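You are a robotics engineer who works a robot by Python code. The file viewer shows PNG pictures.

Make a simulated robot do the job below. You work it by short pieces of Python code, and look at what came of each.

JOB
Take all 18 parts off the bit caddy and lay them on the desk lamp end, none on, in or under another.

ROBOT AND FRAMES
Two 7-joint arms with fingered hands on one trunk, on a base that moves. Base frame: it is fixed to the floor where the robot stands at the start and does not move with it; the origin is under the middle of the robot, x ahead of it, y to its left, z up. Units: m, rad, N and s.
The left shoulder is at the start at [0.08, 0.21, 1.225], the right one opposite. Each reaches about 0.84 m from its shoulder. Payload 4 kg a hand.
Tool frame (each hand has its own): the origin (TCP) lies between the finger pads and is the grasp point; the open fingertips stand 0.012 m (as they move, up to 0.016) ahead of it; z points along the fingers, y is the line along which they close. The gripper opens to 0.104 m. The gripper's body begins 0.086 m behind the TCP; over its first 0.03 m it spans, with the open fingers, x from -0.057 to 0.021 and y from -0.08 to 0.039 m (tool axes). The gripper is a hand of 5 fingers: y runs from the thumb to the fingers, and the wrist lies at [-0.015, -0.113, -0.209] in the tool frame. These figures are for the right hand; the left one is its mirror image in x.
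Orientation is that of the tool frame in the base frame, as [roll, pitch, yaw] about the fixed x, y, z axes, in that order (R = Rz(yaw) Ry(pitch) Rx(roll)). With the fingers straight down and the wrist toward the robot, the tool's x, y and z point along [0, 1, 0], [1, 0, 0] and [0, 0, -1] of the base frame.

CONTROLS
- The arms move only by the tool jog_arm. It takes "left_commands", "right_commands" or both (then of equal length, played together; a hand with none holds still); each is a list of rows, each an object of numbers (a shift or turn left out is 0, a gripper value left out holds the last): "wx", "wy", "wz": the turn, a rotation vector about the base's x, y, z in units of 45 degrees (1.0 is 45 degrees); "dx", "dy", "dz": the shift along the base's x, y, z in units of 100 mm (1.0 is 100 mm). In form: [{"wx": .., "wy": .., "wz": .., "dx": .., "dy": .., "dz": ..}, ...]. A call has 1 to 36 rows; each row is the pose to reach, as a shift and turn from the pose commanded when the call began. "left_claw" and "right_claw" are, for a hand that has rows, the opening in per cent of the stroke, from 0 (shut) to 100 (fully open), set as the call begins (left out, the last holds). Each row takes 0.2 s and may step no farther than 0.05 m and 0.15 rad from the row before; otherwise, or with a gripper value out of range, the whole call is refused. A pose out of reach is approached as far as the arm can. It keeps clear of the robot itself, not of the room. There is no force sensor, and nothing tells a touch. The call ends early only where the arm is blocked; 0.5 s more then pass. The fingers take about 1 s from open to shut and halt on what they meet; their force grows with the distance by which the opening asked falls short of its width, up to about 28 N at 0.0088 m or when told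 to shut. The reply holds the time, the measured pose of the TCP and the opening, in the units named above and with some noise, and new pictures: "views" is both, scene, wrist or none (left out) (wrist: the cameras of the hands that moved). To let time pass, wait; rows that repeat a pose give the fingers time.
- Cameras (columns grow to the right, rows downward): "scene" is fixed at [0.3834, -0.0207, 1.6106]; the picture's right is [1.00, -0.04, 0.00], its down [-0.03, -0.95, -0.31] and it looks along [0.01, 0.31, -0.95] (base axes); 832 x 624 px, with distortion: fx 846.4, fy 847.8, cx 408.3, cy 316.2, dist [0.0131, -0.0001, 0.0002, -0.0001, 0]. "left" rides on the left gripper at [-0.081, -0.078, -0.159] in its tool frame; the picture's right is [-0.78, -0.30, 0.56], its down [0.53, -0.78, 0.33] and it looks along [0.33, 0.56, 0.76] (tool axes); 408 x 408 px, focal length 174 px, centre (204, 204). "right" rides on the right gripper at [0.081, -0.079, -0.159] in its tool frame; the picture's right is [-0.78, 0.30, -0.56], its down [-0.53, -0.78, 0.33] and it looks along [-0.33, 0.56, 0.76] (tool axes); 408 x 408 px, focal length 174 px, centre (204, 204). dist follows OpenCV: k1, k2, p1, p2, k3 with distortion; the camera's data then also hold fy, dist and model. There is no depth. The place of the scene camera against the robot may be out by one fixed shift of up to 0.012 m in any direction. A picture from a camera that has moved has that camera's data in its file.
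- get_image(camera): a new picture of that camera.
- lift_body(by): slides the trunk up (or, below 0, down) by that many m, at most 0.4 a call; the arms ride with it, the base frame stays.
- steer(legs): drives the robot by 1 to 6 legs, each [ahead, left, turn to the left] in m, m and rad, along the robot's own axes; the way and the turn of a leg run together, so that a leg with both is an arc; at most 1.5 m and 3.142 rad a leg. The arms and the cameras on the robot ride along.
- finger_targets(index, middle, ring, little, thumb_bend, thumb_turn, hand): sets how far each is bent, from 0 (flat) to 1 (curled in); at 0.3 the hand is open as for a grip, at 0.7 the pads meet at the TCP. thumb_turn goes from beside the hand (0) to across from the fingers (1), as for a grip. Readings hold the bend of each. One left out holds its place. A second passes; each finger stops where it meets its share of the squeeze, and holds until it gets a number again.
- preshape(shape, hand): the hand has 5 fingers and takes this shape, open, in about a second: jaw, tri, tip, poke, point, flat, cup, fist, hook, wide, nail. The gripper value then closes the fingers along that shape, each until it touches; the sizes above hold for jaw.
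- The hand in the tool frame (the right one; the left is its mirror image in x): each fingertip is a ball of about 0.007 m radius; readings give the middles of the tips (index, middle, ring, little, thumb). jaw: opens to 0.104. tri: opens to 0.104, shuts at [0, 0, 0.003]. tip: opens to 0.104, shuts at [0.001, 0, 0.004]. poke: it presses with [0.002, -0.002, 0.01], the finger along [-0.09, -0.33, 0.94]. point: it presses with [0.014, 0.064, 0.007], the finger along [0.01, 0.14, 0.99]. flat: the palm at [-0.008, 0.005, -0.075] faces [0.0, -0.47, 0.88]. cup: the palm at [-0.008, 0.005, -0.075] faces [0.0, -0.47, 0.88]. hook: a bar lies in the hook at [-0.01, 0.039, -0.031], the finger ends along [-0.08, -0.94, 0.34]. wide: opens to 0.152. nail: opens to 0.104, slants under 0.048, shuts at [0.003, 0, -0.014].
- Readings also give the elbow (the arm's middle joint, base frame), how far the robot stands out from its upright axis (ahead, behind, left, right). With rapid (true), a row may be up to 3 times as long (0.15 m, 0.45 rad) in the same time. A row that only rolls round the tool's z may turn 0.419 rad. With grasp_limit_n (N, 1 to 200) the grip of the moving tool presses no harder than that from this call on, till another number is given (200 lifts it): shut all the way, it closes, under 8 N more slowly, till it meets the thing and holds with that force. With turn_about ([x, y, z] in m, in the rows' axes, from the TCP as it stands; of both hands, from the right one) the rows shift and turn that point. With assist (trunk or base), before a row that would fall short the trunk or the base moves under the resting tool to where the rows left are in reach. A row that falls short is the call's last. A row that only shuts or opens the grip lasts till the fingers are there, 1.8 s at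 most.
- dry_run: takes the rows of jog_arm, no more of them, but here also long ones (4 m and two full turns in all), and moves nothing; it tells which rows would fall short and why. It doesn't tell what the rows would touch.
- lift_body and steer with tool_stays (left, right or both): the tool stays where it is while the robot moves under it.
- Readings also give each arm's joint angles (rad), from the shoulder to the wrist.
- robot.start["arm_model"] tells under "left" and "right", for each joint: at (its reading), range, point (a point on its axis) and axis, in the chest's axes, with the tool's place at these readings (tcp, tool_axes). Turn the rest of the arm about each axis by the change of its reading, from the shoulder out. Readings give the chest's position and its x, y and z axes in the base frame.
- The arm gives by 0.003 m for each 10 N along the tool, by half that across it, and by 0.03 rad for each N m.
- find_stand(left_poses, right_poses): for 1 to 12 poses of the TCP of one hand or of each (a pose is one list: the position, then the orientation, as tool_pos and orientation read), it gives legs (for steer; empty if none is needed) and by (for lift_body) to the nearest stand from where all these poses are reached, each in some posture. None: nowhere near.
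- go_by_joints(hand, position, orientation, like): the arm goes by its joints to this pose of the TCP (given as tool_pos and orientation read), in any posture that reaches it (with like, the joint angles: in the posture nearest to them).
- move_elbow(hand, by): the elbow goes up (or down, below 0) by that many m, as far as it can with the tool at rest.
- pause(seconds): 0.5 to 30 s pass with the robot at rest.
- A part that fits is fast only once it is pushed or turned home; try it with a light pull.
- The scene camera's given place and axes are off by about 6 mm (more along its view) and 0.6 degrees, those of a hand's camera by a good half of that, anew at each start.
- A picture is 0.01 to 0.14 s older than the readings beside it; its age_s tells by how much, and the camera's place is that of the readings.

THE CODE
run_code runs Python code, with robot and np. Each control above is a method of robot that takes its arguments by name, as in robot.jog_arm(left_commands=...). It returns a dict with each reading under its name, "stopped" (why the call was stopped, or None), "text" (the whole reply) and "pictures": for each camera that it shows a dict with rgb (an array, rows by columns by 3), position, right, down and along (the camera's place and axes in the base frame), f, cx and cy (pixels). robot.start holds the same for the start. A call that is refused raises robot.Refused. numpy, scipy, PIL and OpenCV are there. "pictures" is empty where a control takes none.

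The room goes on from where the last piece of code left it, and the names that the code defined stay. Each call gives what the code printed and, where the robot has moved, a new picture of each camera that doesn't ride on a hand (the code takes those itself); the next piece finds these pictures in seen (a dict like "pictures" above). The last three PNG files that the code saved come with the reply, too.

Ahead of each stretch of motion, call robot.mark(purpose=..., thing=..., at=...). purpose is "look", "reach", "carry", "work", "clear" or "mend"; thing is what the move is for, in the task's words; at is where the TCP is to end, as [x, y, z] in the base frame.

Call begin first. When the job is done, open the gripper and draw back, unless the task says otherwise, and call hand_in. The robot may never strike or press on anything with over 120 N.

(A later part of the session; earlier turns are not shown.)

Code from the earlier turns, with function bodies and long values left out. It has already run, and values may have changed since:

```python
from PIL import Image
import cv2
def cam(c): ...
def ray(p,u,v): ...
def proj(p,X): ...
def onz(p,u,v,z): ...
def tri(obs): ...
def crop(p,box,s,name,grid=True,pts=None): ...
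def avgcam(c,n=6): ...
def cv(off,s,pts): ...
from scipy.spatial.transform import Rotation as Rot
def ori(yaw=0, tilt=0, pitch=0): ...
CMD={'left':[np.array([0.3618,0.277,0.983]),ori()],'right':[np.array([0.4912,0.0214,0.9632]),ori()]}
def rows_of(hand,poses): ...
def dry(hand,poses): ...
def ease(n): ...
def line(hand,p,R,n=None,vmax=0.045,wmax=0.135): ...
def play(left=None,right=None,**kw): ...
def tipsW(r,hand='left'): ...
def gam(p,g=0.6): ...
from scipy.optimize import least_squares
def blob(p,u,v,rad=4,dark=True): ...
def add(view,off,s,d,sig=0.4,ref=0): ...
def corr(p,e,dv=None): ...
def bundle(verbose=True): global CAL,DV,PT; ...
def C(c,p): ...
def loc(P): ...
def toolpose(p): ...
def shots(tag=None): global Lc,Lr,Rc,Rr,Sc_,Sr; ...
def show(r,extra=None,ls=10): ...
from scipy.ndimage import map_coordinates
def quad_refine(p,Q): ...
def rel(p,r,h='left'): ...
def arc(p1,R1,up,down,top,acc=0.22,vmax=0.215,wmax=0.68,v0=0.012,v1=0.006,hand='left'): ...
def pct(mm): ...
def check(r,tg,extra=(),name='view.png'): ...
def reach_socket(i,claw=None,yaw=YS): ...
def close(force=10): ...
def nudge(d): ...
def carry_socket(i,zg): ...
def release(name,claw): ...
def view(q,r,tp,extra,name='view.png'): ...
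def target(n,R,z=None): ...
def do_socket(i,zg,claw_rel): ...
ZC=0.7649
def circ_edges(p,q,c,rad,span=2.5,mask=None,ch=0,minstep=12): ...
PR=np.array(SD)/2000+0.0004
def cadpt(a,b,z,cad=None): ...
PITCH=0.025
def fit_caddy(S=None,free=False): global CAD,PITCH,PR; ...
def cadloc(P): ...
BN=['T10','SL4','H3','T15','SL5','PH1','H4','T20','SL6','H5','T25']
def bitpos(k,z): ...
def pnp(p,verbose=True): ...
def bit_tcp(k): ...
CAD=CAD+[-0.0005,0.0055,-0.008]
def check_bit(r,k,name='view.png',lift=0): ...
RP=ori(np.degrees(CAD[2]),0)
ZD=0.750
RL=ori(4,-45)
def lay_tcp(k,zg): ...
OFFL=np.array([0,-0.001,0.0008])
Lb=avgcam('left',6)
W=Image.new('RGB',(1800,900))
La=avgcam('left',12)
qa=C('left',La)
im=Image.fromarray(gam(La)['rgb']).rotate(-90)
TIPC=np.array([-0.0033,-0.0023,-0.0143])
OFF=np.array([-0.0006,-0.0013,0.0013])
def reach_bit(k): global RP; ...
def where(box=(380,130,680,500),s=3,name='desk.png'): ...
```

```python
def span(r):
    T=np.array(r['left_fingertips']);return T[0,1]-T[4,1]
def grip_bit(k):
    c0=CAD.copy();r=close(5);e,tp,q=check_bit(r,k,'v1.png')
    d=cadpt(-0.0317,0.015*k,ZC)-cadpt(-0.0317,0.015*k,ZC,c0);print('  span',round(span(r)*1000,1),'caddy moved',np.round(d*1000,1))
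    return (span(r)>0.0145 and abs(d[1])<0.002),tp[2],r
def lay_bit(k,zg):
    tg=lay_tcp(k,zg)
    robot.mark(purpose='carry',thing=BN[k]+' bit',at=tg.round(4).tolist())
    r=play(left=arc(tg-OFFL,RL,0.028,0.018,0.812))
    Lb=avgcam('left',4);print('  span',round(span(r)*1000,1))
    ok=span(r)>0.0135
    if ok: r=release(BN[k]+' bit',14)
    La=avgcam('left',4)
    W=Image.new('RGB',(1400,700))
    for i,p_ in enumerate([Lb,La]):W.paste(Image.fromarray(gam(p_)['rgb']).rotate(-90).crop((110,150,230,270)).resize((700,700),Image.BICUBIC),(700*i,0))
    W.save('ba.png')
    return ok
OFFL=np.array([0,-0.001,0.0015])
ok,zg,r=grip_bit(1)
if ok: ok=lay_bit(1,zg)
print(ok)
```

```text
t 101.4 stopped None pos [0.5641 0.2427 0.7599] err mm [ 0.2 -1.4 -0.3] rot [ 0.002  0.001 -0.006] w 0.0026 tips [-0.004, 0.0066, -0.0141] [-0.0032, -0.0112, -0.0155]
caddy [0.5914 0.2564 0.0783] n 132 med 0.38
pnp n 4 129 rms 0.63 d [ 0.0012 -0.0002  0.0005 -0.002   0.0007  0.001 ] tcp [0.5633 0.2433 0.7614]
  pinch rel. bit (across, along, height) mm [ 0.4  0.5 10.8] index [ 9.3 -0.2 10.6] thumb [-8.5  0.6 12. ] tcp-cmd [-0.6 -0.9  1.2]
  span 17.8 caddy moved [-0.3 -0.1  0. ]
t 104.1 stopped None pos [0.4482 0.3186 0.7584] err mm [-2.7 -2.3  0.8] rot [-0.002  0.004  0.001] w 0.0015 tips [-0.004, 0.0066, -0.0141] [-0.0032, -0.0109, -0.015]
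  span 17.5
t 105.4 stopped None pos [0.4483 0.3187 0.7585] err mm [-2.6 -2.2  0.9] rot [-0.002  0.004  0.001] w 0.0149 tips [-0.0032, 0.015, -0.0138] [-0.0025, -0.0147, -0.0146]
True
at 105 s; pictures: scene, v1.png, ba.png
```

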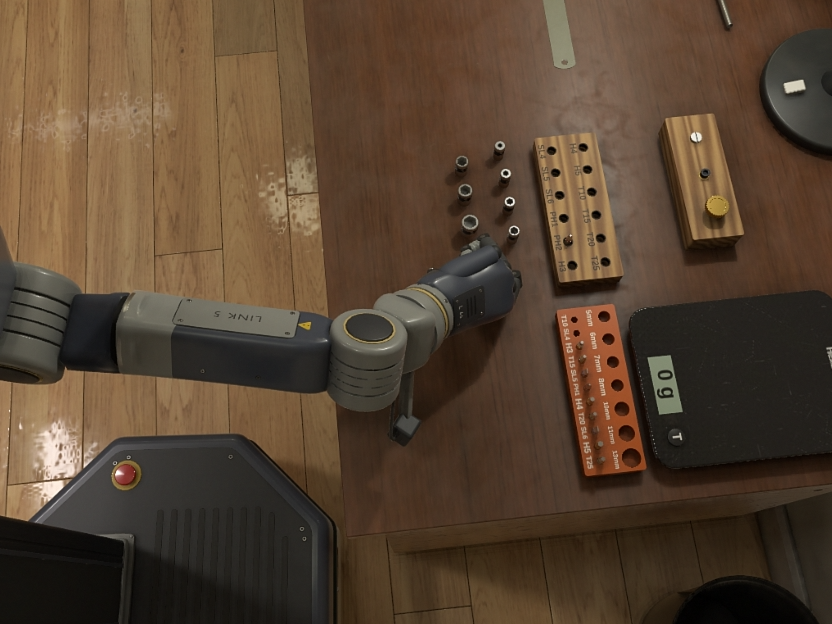

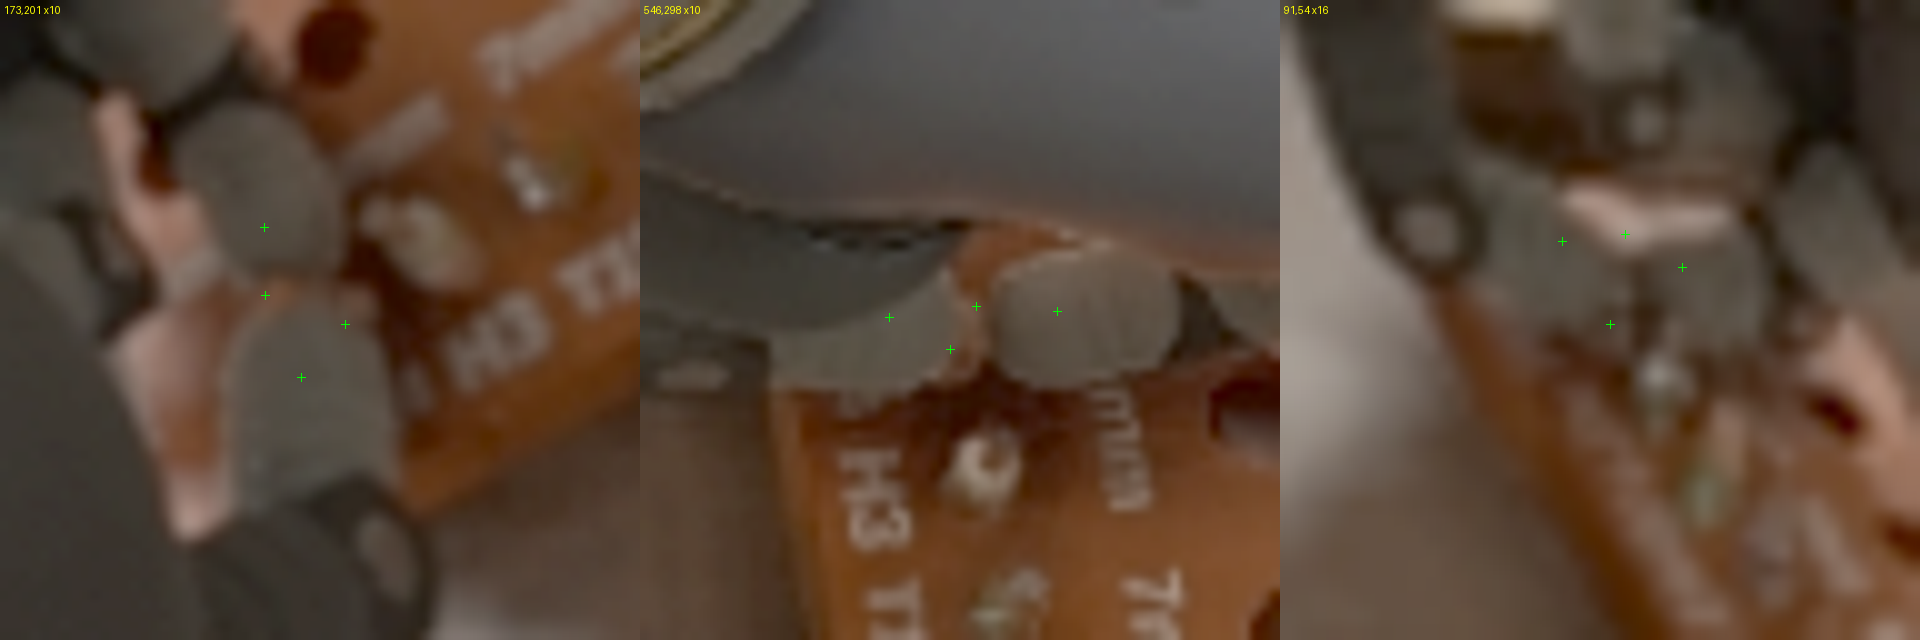

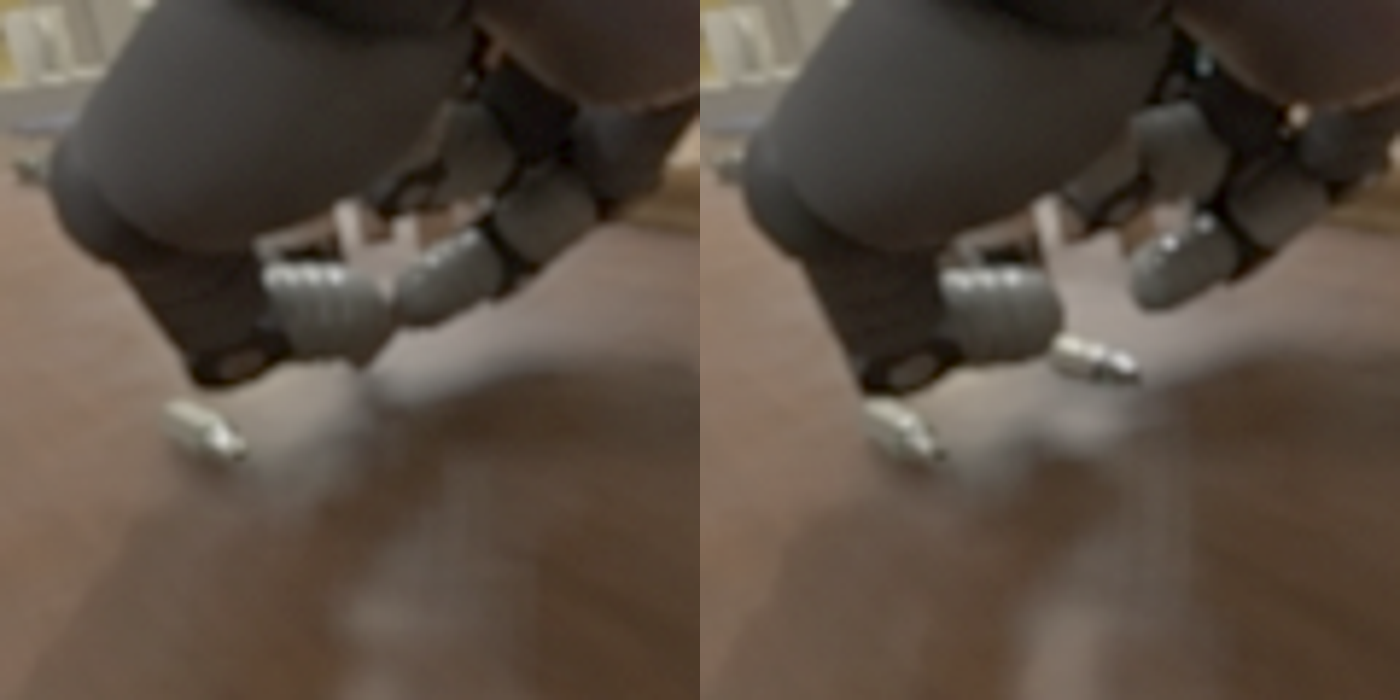

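```python
OFF=np.array([-0.0007,-0.0010,0.0009])
def one_bit(k):
    r,e,tp=reach_bit(k)
    if abs(e[0])>0.0015 or abs(e[1])>0.0013 or not 0.0093<e[2]<0.0122:
        print('off centre');return False
    ok,zg,r=grip_bit(k)
    if not ok: print('grip doubtful');return False
    return lay_bit(k,zg)
print(one_bit(2))
```

```text
caddy [0.5912 0.2564 0.0793] n 168 med 0.33
t 108.1 stopped None pos [0.5623 0.2263 0.761 ] err mm [-2.3 -2.5  0.4] rot [ 0.     0.007 -0.002] w 0.0149 tips [-0.0032, 0.015, -0.0138] [-0.0025, -0.0147, -0.0146]
caddy [0.5911 0.2563 0.0795] n 121 med 0.39
pnp n 4 118 rms 0.63 d [-0.0002  0.0004  0.0013 -0.0012  0.0013  0.0012] tcp [0.5628 0.2264 0.7612]
  pinch rel. bit (across, along, height) mm [-1.2 -1.2 10.6] index [16.1 -1.2 10.1] thumb [-13.6  -0.4  10.9] tcp-cmd [-1.9 -2.4  0.6]
t 109.6 stopped None pos [0.5636 0.2255 0.7617] err mm [-1.  -3.3  1.1] rot [ 0.     0.007 -0.002] w 0.0023 tips [-0.0048, 0.0068, -0.013] [-0.0023, -0.0111, -0.015]
caddy [0.5906 0.2563 0.0827] n 120 med 0.32
pnp n 4 120 rms 0.68 d [ 0.0012 -0.0004  0.0003 -0.0015  0.0009  0.0011] tcp [0.563  0.2265 0.762 ]
  pinch rel. bit (across, along, height) mm [-0.5 -1.1 11.4] index [ 8.6 -2.7 10.1] thumb [-9.3 -0.1 12.1] tcp-cmd [-1.6 -2.3  1.4]
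  span 17.9 caddy moved [-0.5 -0.1  0. ]
t 112.4 stopped None pos [0.4847 0.3183 0.7593] err mm [-1.2 -2.2  1.2] rot [-0.003  0.003  0.003] w 0.002 tips [-0.0048, 0.0068, -0.013] [-0.0023, -0.0111, -0.015]
  span 17.9
t 113.7 stopped None pos [0.4845 0.3183 0.7591] err mm [-1.4 -2.2  1. ] rot [-0.004  0.003  0.002] w 0.0139 tips [-0.0024, 0.0148, -0.0126] [-0.0014, -0.0155, -0.0152]
True
at 114 s; pictures: scene, view.png, v1.png, ba.png
```

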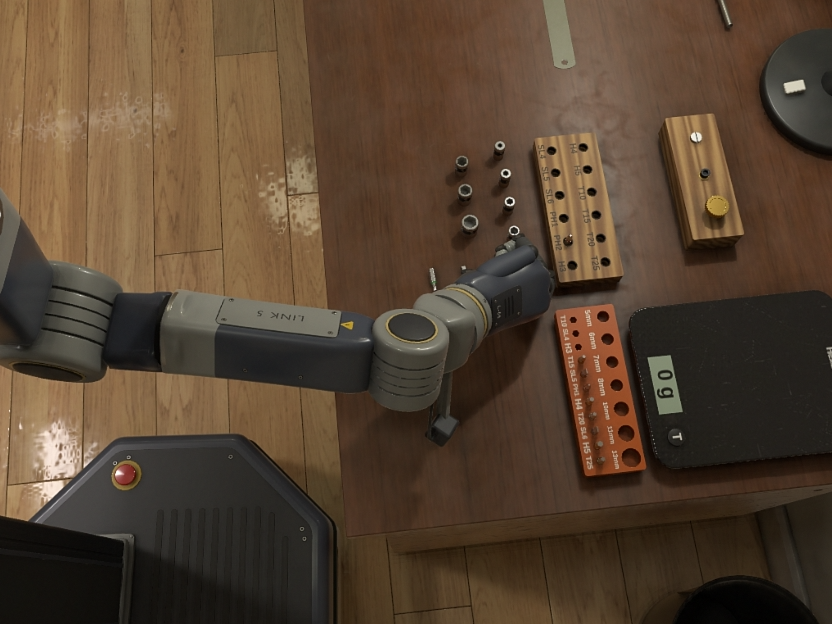

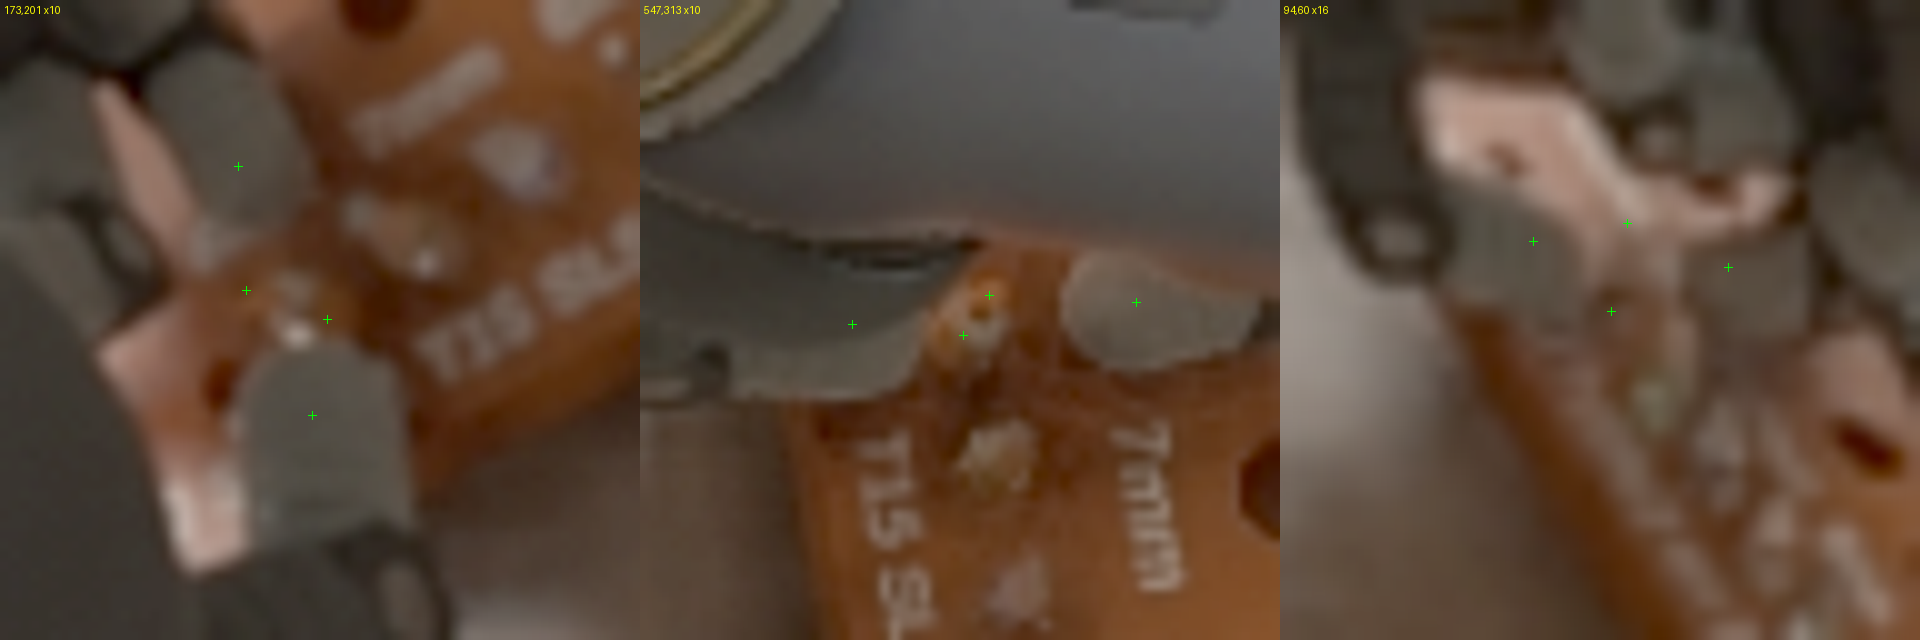

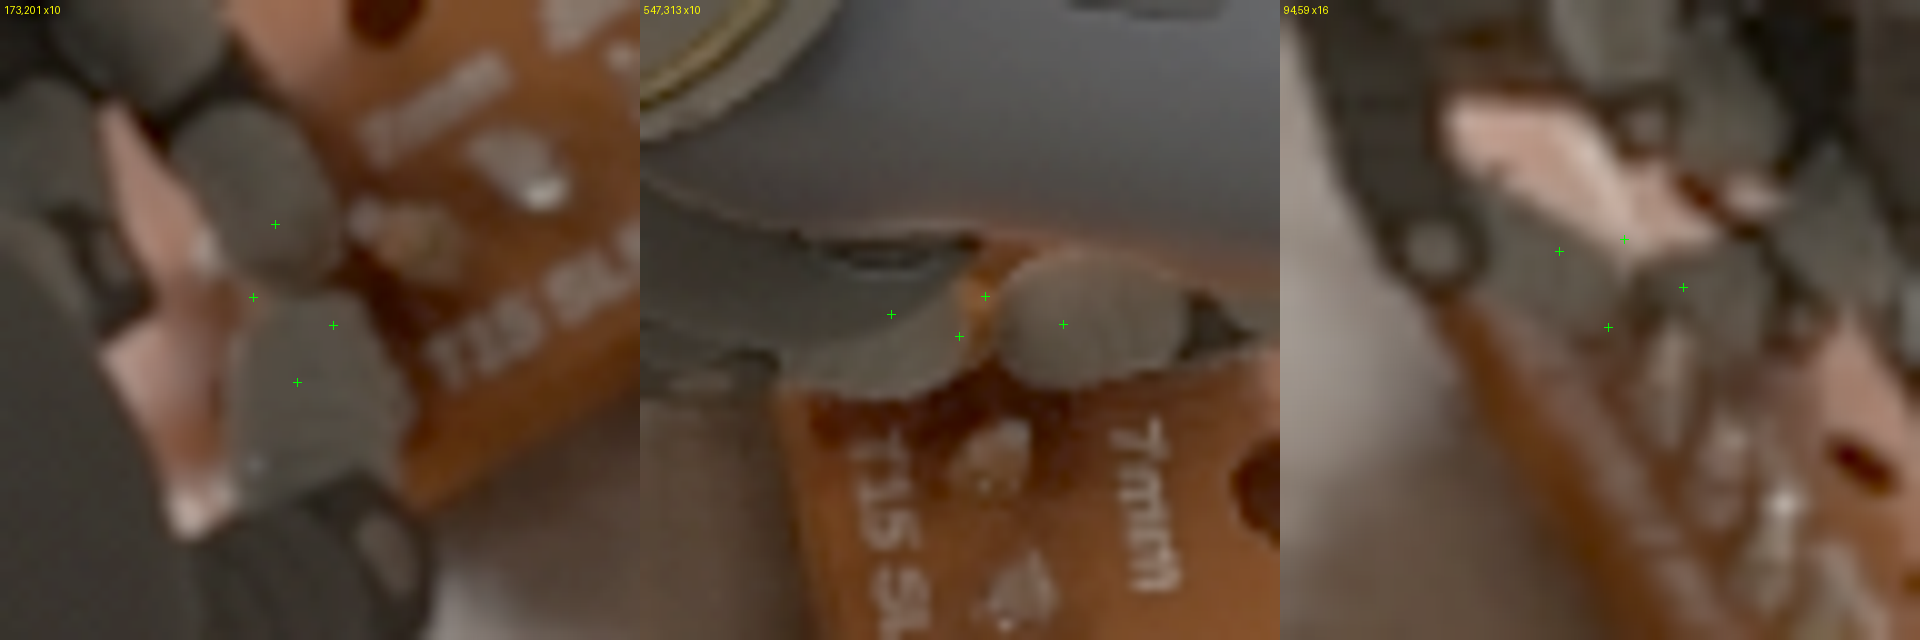

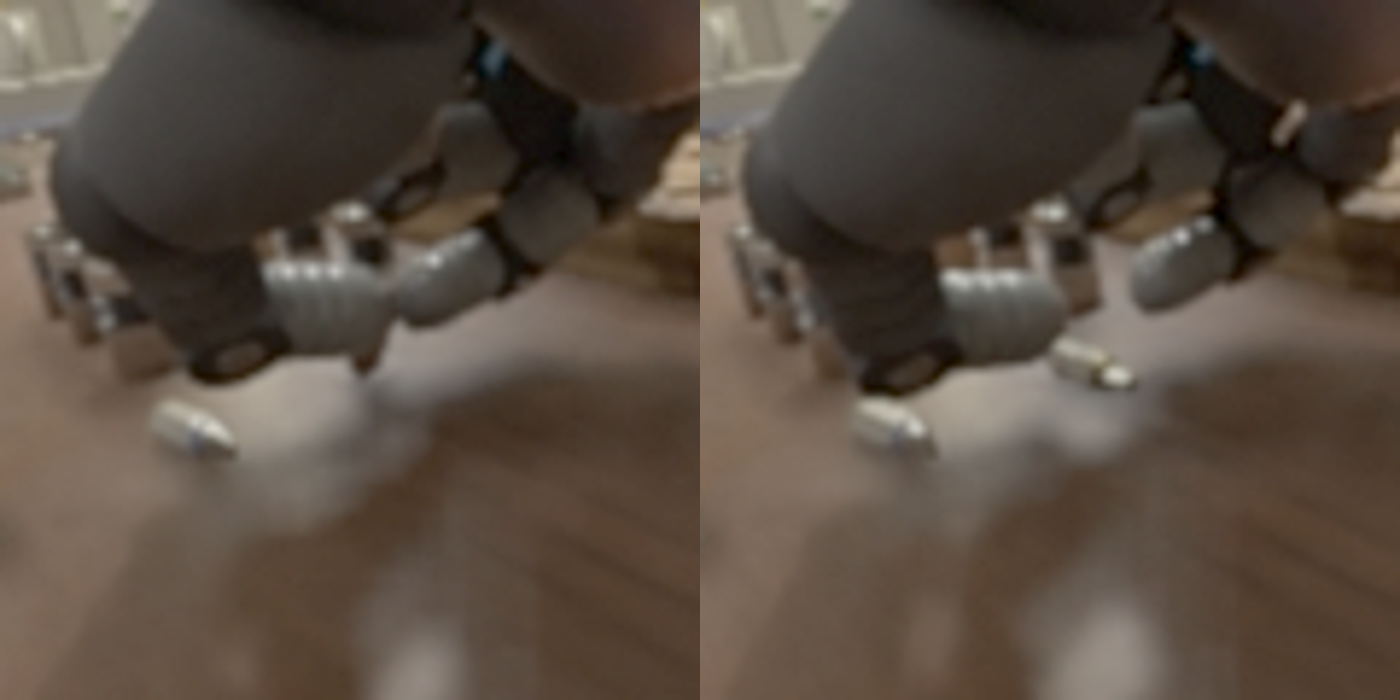

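```python
OFF=np.array([-0.0012,-0.0017,0.0008])
for k in (3,4):
    print('---',BN[k]);ok=one_bit(k)
    if not ok:break
print(k,ok)
```

```text
--- T15
caddy [0.5901 0.2564 0.0849] n 168 med 0.3
t 116.4 stopped None pos [0.5645 0.2127 0.7613] err mm [-1.  -1.8  0.6] rot [-0.     0.006  0.001] w 0.0139 tips [-0.0024, 0.0148, -0.0126] [-0.0014, -0.0155, -0.0152]
caddy [0.59   0.2564 0.0855] n 112 med 0.33
pnp n 4 96 rms 0.68 d [ 0.0012 -0.0009  0.0011 -0.002   0.0005  0.0003] tcp [0.5649 0.2136 0.7619]
  pinch rel. bit (across, along, height) mm [ 0.7  0.8 11.3] index [17.8  1.6  9.6] thumb [-12.5   2.7  12.2] tcp-cmd [-0.6 -0.9  1.2]
t 117.9 stopped None pos [0.5644 0.2135 0.7614] err mm [-1.1 -1.   0.7] rot [0.001 0.006 0.001] w 0.0019 tips [-0.0046, 0.0058, -0.0138] [-0.0023, -0.0114, -0.0157]
caddy [0.5901 0.2564 0.0852] n 106 med 0.37
pnp n 4 97 rms 0.6 d [ 0.0008 -0.0005  0.0004 -0.0016  0.0012 -0.0002] tcp [0.565  0.2136 0.7625]
  pinch rel. bit (across, along, height) mm [ 0.8  0.8 11.9] index [ 8.9 -0.5 11.4] thumb [-8.3  1.8 13.3] tcp-cmd [-0.5 -0.8  1.8]
  span 17.2 caddy moved [0. 0. 0.]
t 120.8 stopped None pos [0.4191 0.2762 0.7582] err mm [ 0.  -2.  -0.2] rot [-0.001  0.005  0.004] w 0.0012 tips [-0.0046, 0.0058, -0.0138] [-0.0023, -0.0114, -0.0157]
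  span 17.2
t 122.1 stopped None pos [0.419  0.276  0.7581] err mm [-0.1 -2.2 -0.3] rot [-0.001  0.005  0.004] w 0.0146 tips [-0.0031, 0.0148, -0.013] [-0.0021, -0.0149, -0.0149]
--- SL5
caddy [0.5901 0.2564 0.0849] n 168 med 0.31
t 124.9 stopped None pos [0.5657 0.1976 0.7602] err mm [-1.1 -2.  -0.5] rot [ 0.002 -0.    -0.007] w 0.0146 tips [-0.0031, 0.0148, -0.013] [-0.0021, -0.0149, -0.0149]
caddy [0.59   0.2564 0.0859] n 96 med 0.43
pnp n 0 88 rms 0.57 d [ 0.0001 -0.0009 -0.0003 -0.0009 -0.0015 -0.0003] tcp [0.5656 0.1981 0.762 ]
  pinch rel. bit (across, along, height) mm [ 0.2  0.3 11.4] index [17.3  0.4 10.1] thumb [-12.4   1.5  12. ] tcp-cmd [-1.1 -1.4  1.3]
t 126.2 stopped None pos [0.5658 0.1978 0.7606] err mm [-1.  -1.8 -0.1] rot [ 0.002 -0.    -0.007] w 0.0035 tips [-0.0037, 0.0058, -0.0139] [-0.0037, -0.0111, -0.0164]
caddy [0.5899 0.2564 0.0862] n 94 med 0.36
pnp n 0 88 rms 0.61 d [ 0.0001 -0.001  -0.0003 -0.0009 -0.0015 -0.0003] tcp [0.5657 0.1983 0.7624]
  pinch rel. bit (across, along, height) mm [ 0.3  0.5 11.8] index [ 8.4  0.1 11.4] thumb [-8.5  0.1 13.9] tcp-cmd [-1.  -1.2  1.7]
  span 16.9 caddy moved [-0. -0.  0.]
t 129.0 stopped None pos [0.4535 0.2759 0.7587] err mm [-0.6 -2.3  0.3] rot [-0.003  0.005  0.003] w 0.0004 tips [-0.0038, 0.0055, -0.0128] [-0.0019, -0.0107, -0.0147]
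  span 16.2
t 130.3 stopped None pos [0.4535 0.2759 0.7589] err mm [-0.6 -2.3  0.5] rot [-0.003  0.005  0.003] w 0.0147 tips [-0.0032, 0.0153, -0.0126] [-0.0014, -0.0147, -0.0151]
4 True
at 130 s; pictures: scene, view.png, v1.png, ba.png
```

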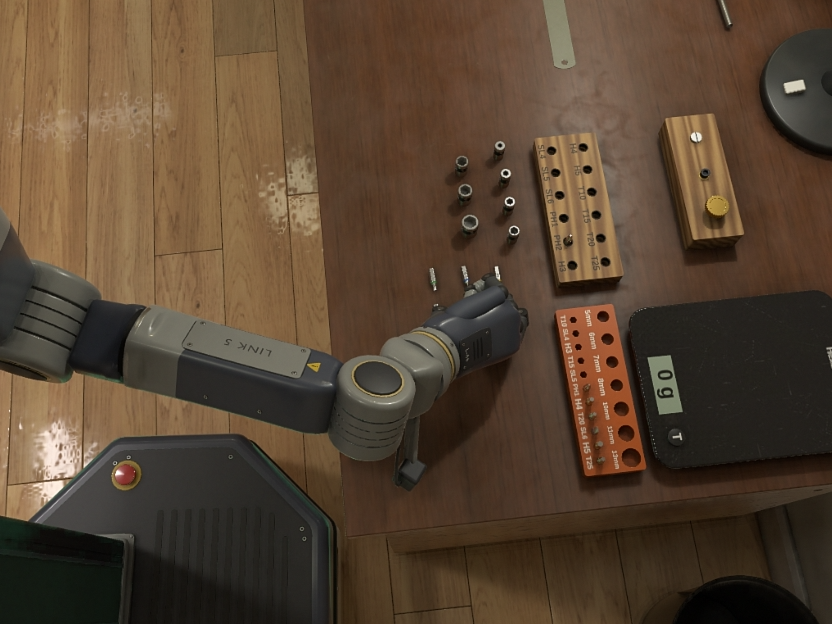

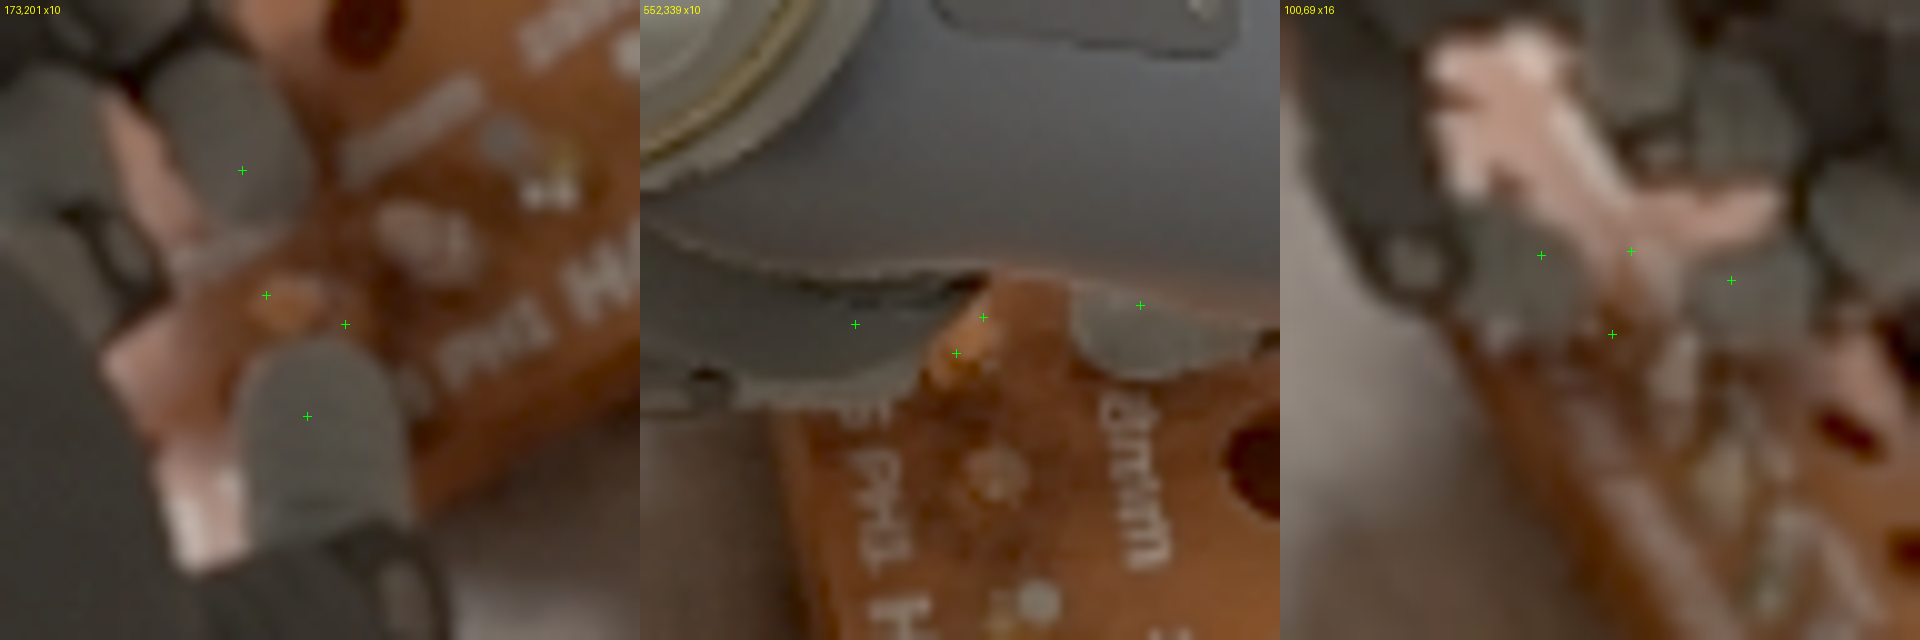

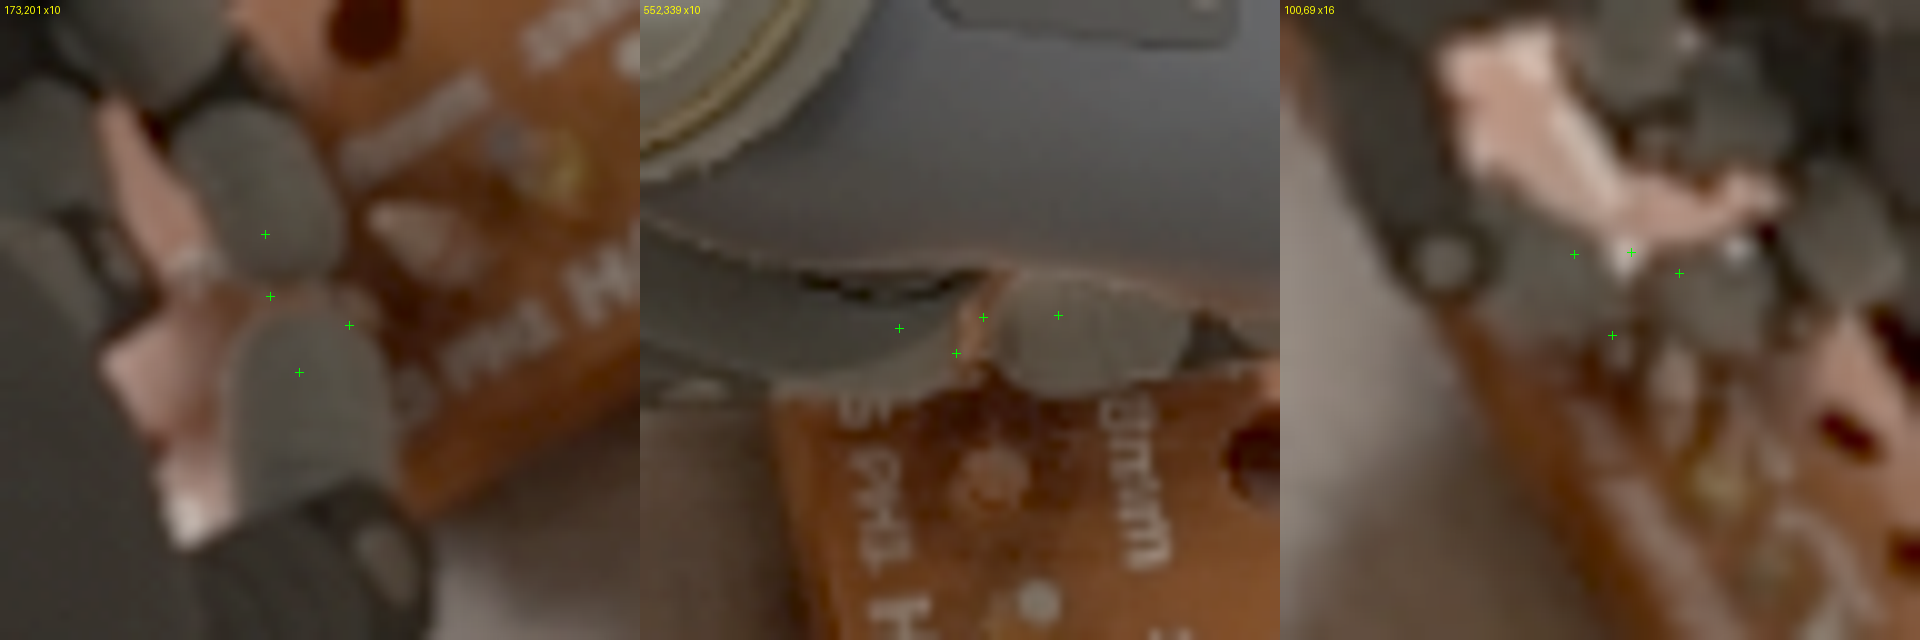

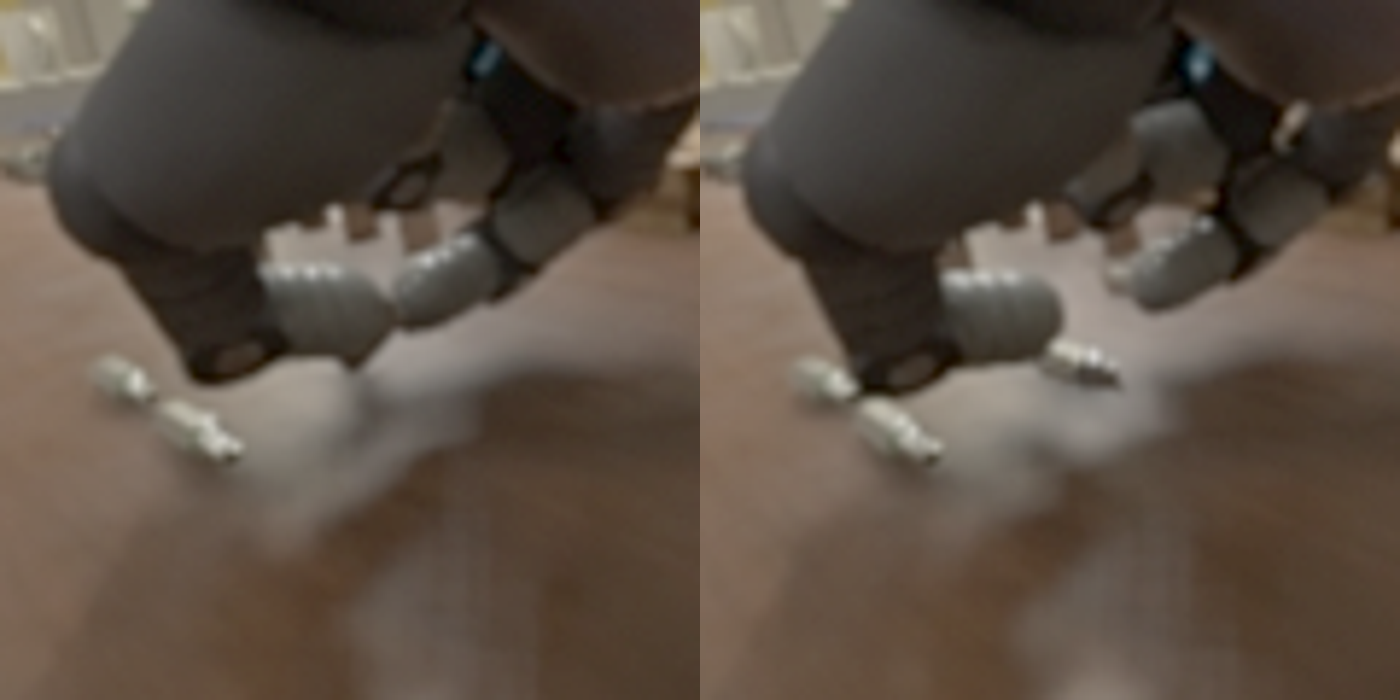

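```python
EDG={'near':-0.049,'far':0.0125,'e0':-0.0126,'e1':0.163}
def line_edges(p,q,span=2.5,mask=None):
    g=p['rgb'][:,:,0].astype(float)-0.5*p['rgb'][:,:,2].astype(float);out=[];ss=np.arange(-span,span+.01,0.1)
    segs=[('near',[(EDG['near'],b) for b in np.linspace(0,0.155,24)],(-1,0)),('far',[(EDG['far'],b) for b in np.linspace(0,0.155,24)],(1,0)),
          ('e0',[(a,EDG['e0']) for a in np.linspace(-0.043,0.007,10)],(0,-1)),('e1',[(a,EDG['e1']) for a in np.linspace(-0.043,0.007,10)],(0,1))]
    for nm,pts,o in segs:
        for a,b in pts:
            Pw=cadpt(a,b,ZC);u=proj(q,Pw);t=proj(q,cadpt(a+o[1]*0.001,b+o[0]*0.001,ZC))-u;n=np.array([t[1],-t[0]])/np.linalg.norm(t)
            if n@(proj(q,cadpt(a+o[0]*0.001,b+o[1]*0.001,ZC))-u)<0:n=-n
            if not(4<u[0]<g.shape[1]-4 and 4<u[1]<g.shape[0]-4):continue
            if mask is not None and mask[int(u[1]),int(u[0])]:continue
            S=u+ss[:,None]*n;val=map_coordinates(g,[S[:,1],S[:,0]],order=3,prefilter=False);gr=-np.gradient(val);k=gr.argmax()
            if k<3 or k>len(ss)-4 or val[0]-val[-1]<12:continue
            w=np.clip(gr-0.6*gr.max(),0,None);out.append((nm,Pw,u+n*(w@ss)/w.sum(),n))
    return out
Sx=avgcam('scene',8);fit_caddy(Sx);qS=C('scene',Sx)
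for it in range(2):
    ed=line_edges(Sx,qS)
    for nm in EDG:
        v=[cadloc(onz(qS,*e[2],ZC))[0 if nm in('near','far') else 1] for e in ed if e[0]==nm]
        if len(v)>3: EDG[nm]=np.median(v)/1000;print(nm,len(v),np.median(v),np.std(v).round(2))
m=np.zeros((408,408),np.uint8)
cv2.fillPoly(m,[np.array([(0,228),(40,228),(135,160),(165,162),(200,190),(210,222),(218,250),(224,275),(190,292),(148,272),(108,320),(55,407),(0,407)])],1)
HANDMASK=m>0
_ce=circ_edges
def pnp(p,verbose=True):
    q=C('left',p);d=np.zeros(6)
    for it in range(3):
        q2=corr(p,CAL['left'],d);ob=[]
        for n in [n for n in PT if n[0]=='h']:
            if (PT[n]-q2['position'])@q2['along']<0.05:continue
            u,v=proj(q2,PT[n])
            if 8<v<400 and 8<u<400 and not HANDMASK[int(v),int(u)]:
                u2,v2=blob(p,u,v,5)
                if np.hypot(u2-u,v2-v)<3.5: ob.append((PT[n],u2,v2,0.3))
        sp=3 if it==0 else 2.2
        ed=[e for i in range(7) for e in circ_edges(p,q2,cadpt(0,i*PITCH,ZC),PR[i],span=sp,mask=HANDMASK,minstep=10)]+line_edges(p,q2,sp,HANDMASK)
        def res(d):
            qq=corr(p,CAL['left'],d);out=[d[:3]/0.0015,d[3:]/0.002]
            if ob: out.append(((np.atleast_2d(proj(qq,[o[0] for o in ob]))-np.array([o[1:3] for o in ob]))/np.array([o[3] for o in ob])[:,None]).ravel())
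            if ed: out.append(np.sum((np.atleast_2d(proj(qq,[e[1] for e in ed]))-np.array([e[2] for e in ed]))*np.array([e[3] for e in ed]),1)/0.6)
            return np.concatenate(out)
        s=least_squares(res,d,x_scale=1e-3,loss='soft_l1',f_scale=1.5);d=s.x
    q2=corr(p,CAL['left'],d);c=q['position']
    tp=c+d[:3]+Rot.from_rotvec(d[3:]).apply(toolpose(p)[0]-c)
    if verbose:print('pnp n',len(ob),len(ed),'rms',np.sqrt(np.mean(s.fun**2)).round(2),'d',d,'tcp',tp)
    return tp,q2
def check_bit(r,k,name='view.png',lift=0):
    tp,q=pnp(avgcam('left',4));R=CMD['left'][1]
    b=bitpos(k,ZC);m=tp+R.apply(TIPC);t=CAD[2];A=np.array([[np.cos(t),np.sin(t),0],[-np.sin(t),np.cos(t),0],[0,0,1]])
    print('  pinch rel. bit (across, along, height) mm',np.round(A@(m-b)*1000,1),'tcp-cmd',np.round((tp-CMD['left'][0])*1000,1))
    view(q,r,tp,[bitpos(k,0.7797+lift),bitpos(k,ZC)],name)
    return A@(m-b),tp,q
def grip_bit(k):
    r=close(5);e,tp,q=check_bit(r,k,'v1.png');print('  span',round(span(r)*1000,1))
    return (span(r)>0.0145 and abs(e[1])<0.0025),tp[2],r
OFF=np.array([-0.0011,-0.0014,0.0012])
print(dry('left',[(lay_tcp(k,0.762),RL) for k in range(5,11)]))
for k in (5,6):
    print('---',BN[k]);ok=one_bit(k)
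    if not ok:break
print(k,ok)
```

```text
caddy [0.5901 0.2564 0.0849] n 168 med 0.31
near 24 -49.07 0.11
far 24 13.125 0.09
e0 10 -12.98 0.11
e1 10 162.97 0.12
near 24 -49.07 0.11
far 24 13.125 0.09
e0 10 -12.975000000000001 0.11
e1 10 162.97 0.12
every row is in reach
left fingertips at the last pose, as now bent (base frame): [[0.51, 0.182, 0.767], [0.493, 0.163, 0.8], [0.488, 0.168, 0.819], [0.487, 0.172, 0.83], [0.48, 0.179, 0.769]]
--- PH1
caddy [0.5901 0.2564 0.0849] n 168 med 0.31
t 133.2 stopped None pos [0.5677 0.183  0.7596] err mm [-0.2 -1.3 -0.7] rot [0.006 0.005 0.004] w 0.0147 tips [-0.0032, 0.0153, -0.0126] [-0.0014, -0.0147, -0.0151]
pnp n 0 103 rms 0.57 d [ 0.0007 -0.0001 -0.     -0.0006 -0.0001  0.0005] tcp [0.5678 0.1833 0.7603]
  pinch rel. bit (across, along, height) mm [1.  0.3 9.7] tcp-cmd [-0.1 -1.   0. ]
t 134.5 stopped None pos [0.5681 0.1831 0.7596] err mm [ 0.2 -1.2 -0.7] rot [0.006 0.004 0.004] w 0.0033 tips [-0.0033, 0.0065, -0.0138] [-0.0019, -0.0115, -0.0157]
pnp n 0 103 rms 0.59 d [ 0.0016 -0.001   0.0005 -0.0007 -0.0004  0.0001] tcp [0.5678 0.1832 0.7611]
  pinch rel. bit (across, along, height) mm [ 1.   0.2 10.5] tcp-cmd [-0.2 -1.1  0.8]
  span 18.0
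t 137.3 stopped None pos [0.4871 0.2755 0.757 ] err mm [-1.9 -3.6 -0.4] rot [-0.    -0.003 -0.   ] w 0.0005 tips [-0.0044, 0.005, -0.0131] [-0.0028, -0.0119, -0.0151]
  span 16.9
t 138.6 stopped None pos [0.487  0.2757 0.7567] err mm [-2.  -3.4 -0.7] rot [-0. -0. -0.] w 0.0147 tips [-0.0026, 0.0147, -0.0121] [-0.0022, -0.0148, -0.0157]
--- H4
caddy [0.5901 0.2564 0.0849] n 168 med 0.32
t 141.5 stopped None pos [0.5695 0.1679 0.7614] err mm [ 0.3 -1.5  1.1] rot [-0.001  0.001  0.004] w 0.0147 tips [-0.0026, 0.0147, -0.0121] [-0.0022, -0.0148, -0.0157]
pnp n 0 90 rms 0.55 d [ 0.0021  0.      0.0005  0.0001 -0.0003 -0.0008] tcp [0.5695 0.1685 0.7612]
  pinch rel. bit (across, along, height) mm [ 1.4  0.3 10.6] tcp-cmd [ 0.3 -0.9  0.9]
t 143.0 stopped None pos [0.5694 0.1676 0.7613] err mm [ 0.2 -1.8  1. ] rot [-0.001  0.001  0.004] w 0.002 tips [-0.0038, 0.0066, -0.0141] [-0.0032, -0.012, -0.0147]
pnp n 0 86 rms 0.64 d [ 0.0021  0.      0.0003  0.     -0.0006 -0.001 ] tcp [0.5696 0.1682 0.7609]
  pinch rel. bit (across, along, height) mm [ 1.5  0.  10.3] tcp-cmd [ 0.4 -1.2  0.6]
  span 18.6
t 145.9 stopped None pos [0.4212 0.2342 0.7595] err mm [-0.9 -3.1  2.2] rot [ 0.002 -0.001 -0.004] w 0.0018 tips [-0.0038, 0.0066, -0.0141] [-0.0017, -0.012, -0.0148]
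  span 18.6
t 147.2 stopped None pos [0.421  0.2345 0.7593] err mm [-1.1 -2.8  2. ] rot [ 0.001 -0.002 -0.   ] w 0.015 tips [-0.0036, 0.0146, -0.0125] [-0.0019, -0.0153, -0.0153]
6 True
at 147 s; pictures: scene, view.png, v1.png, ba.png
```

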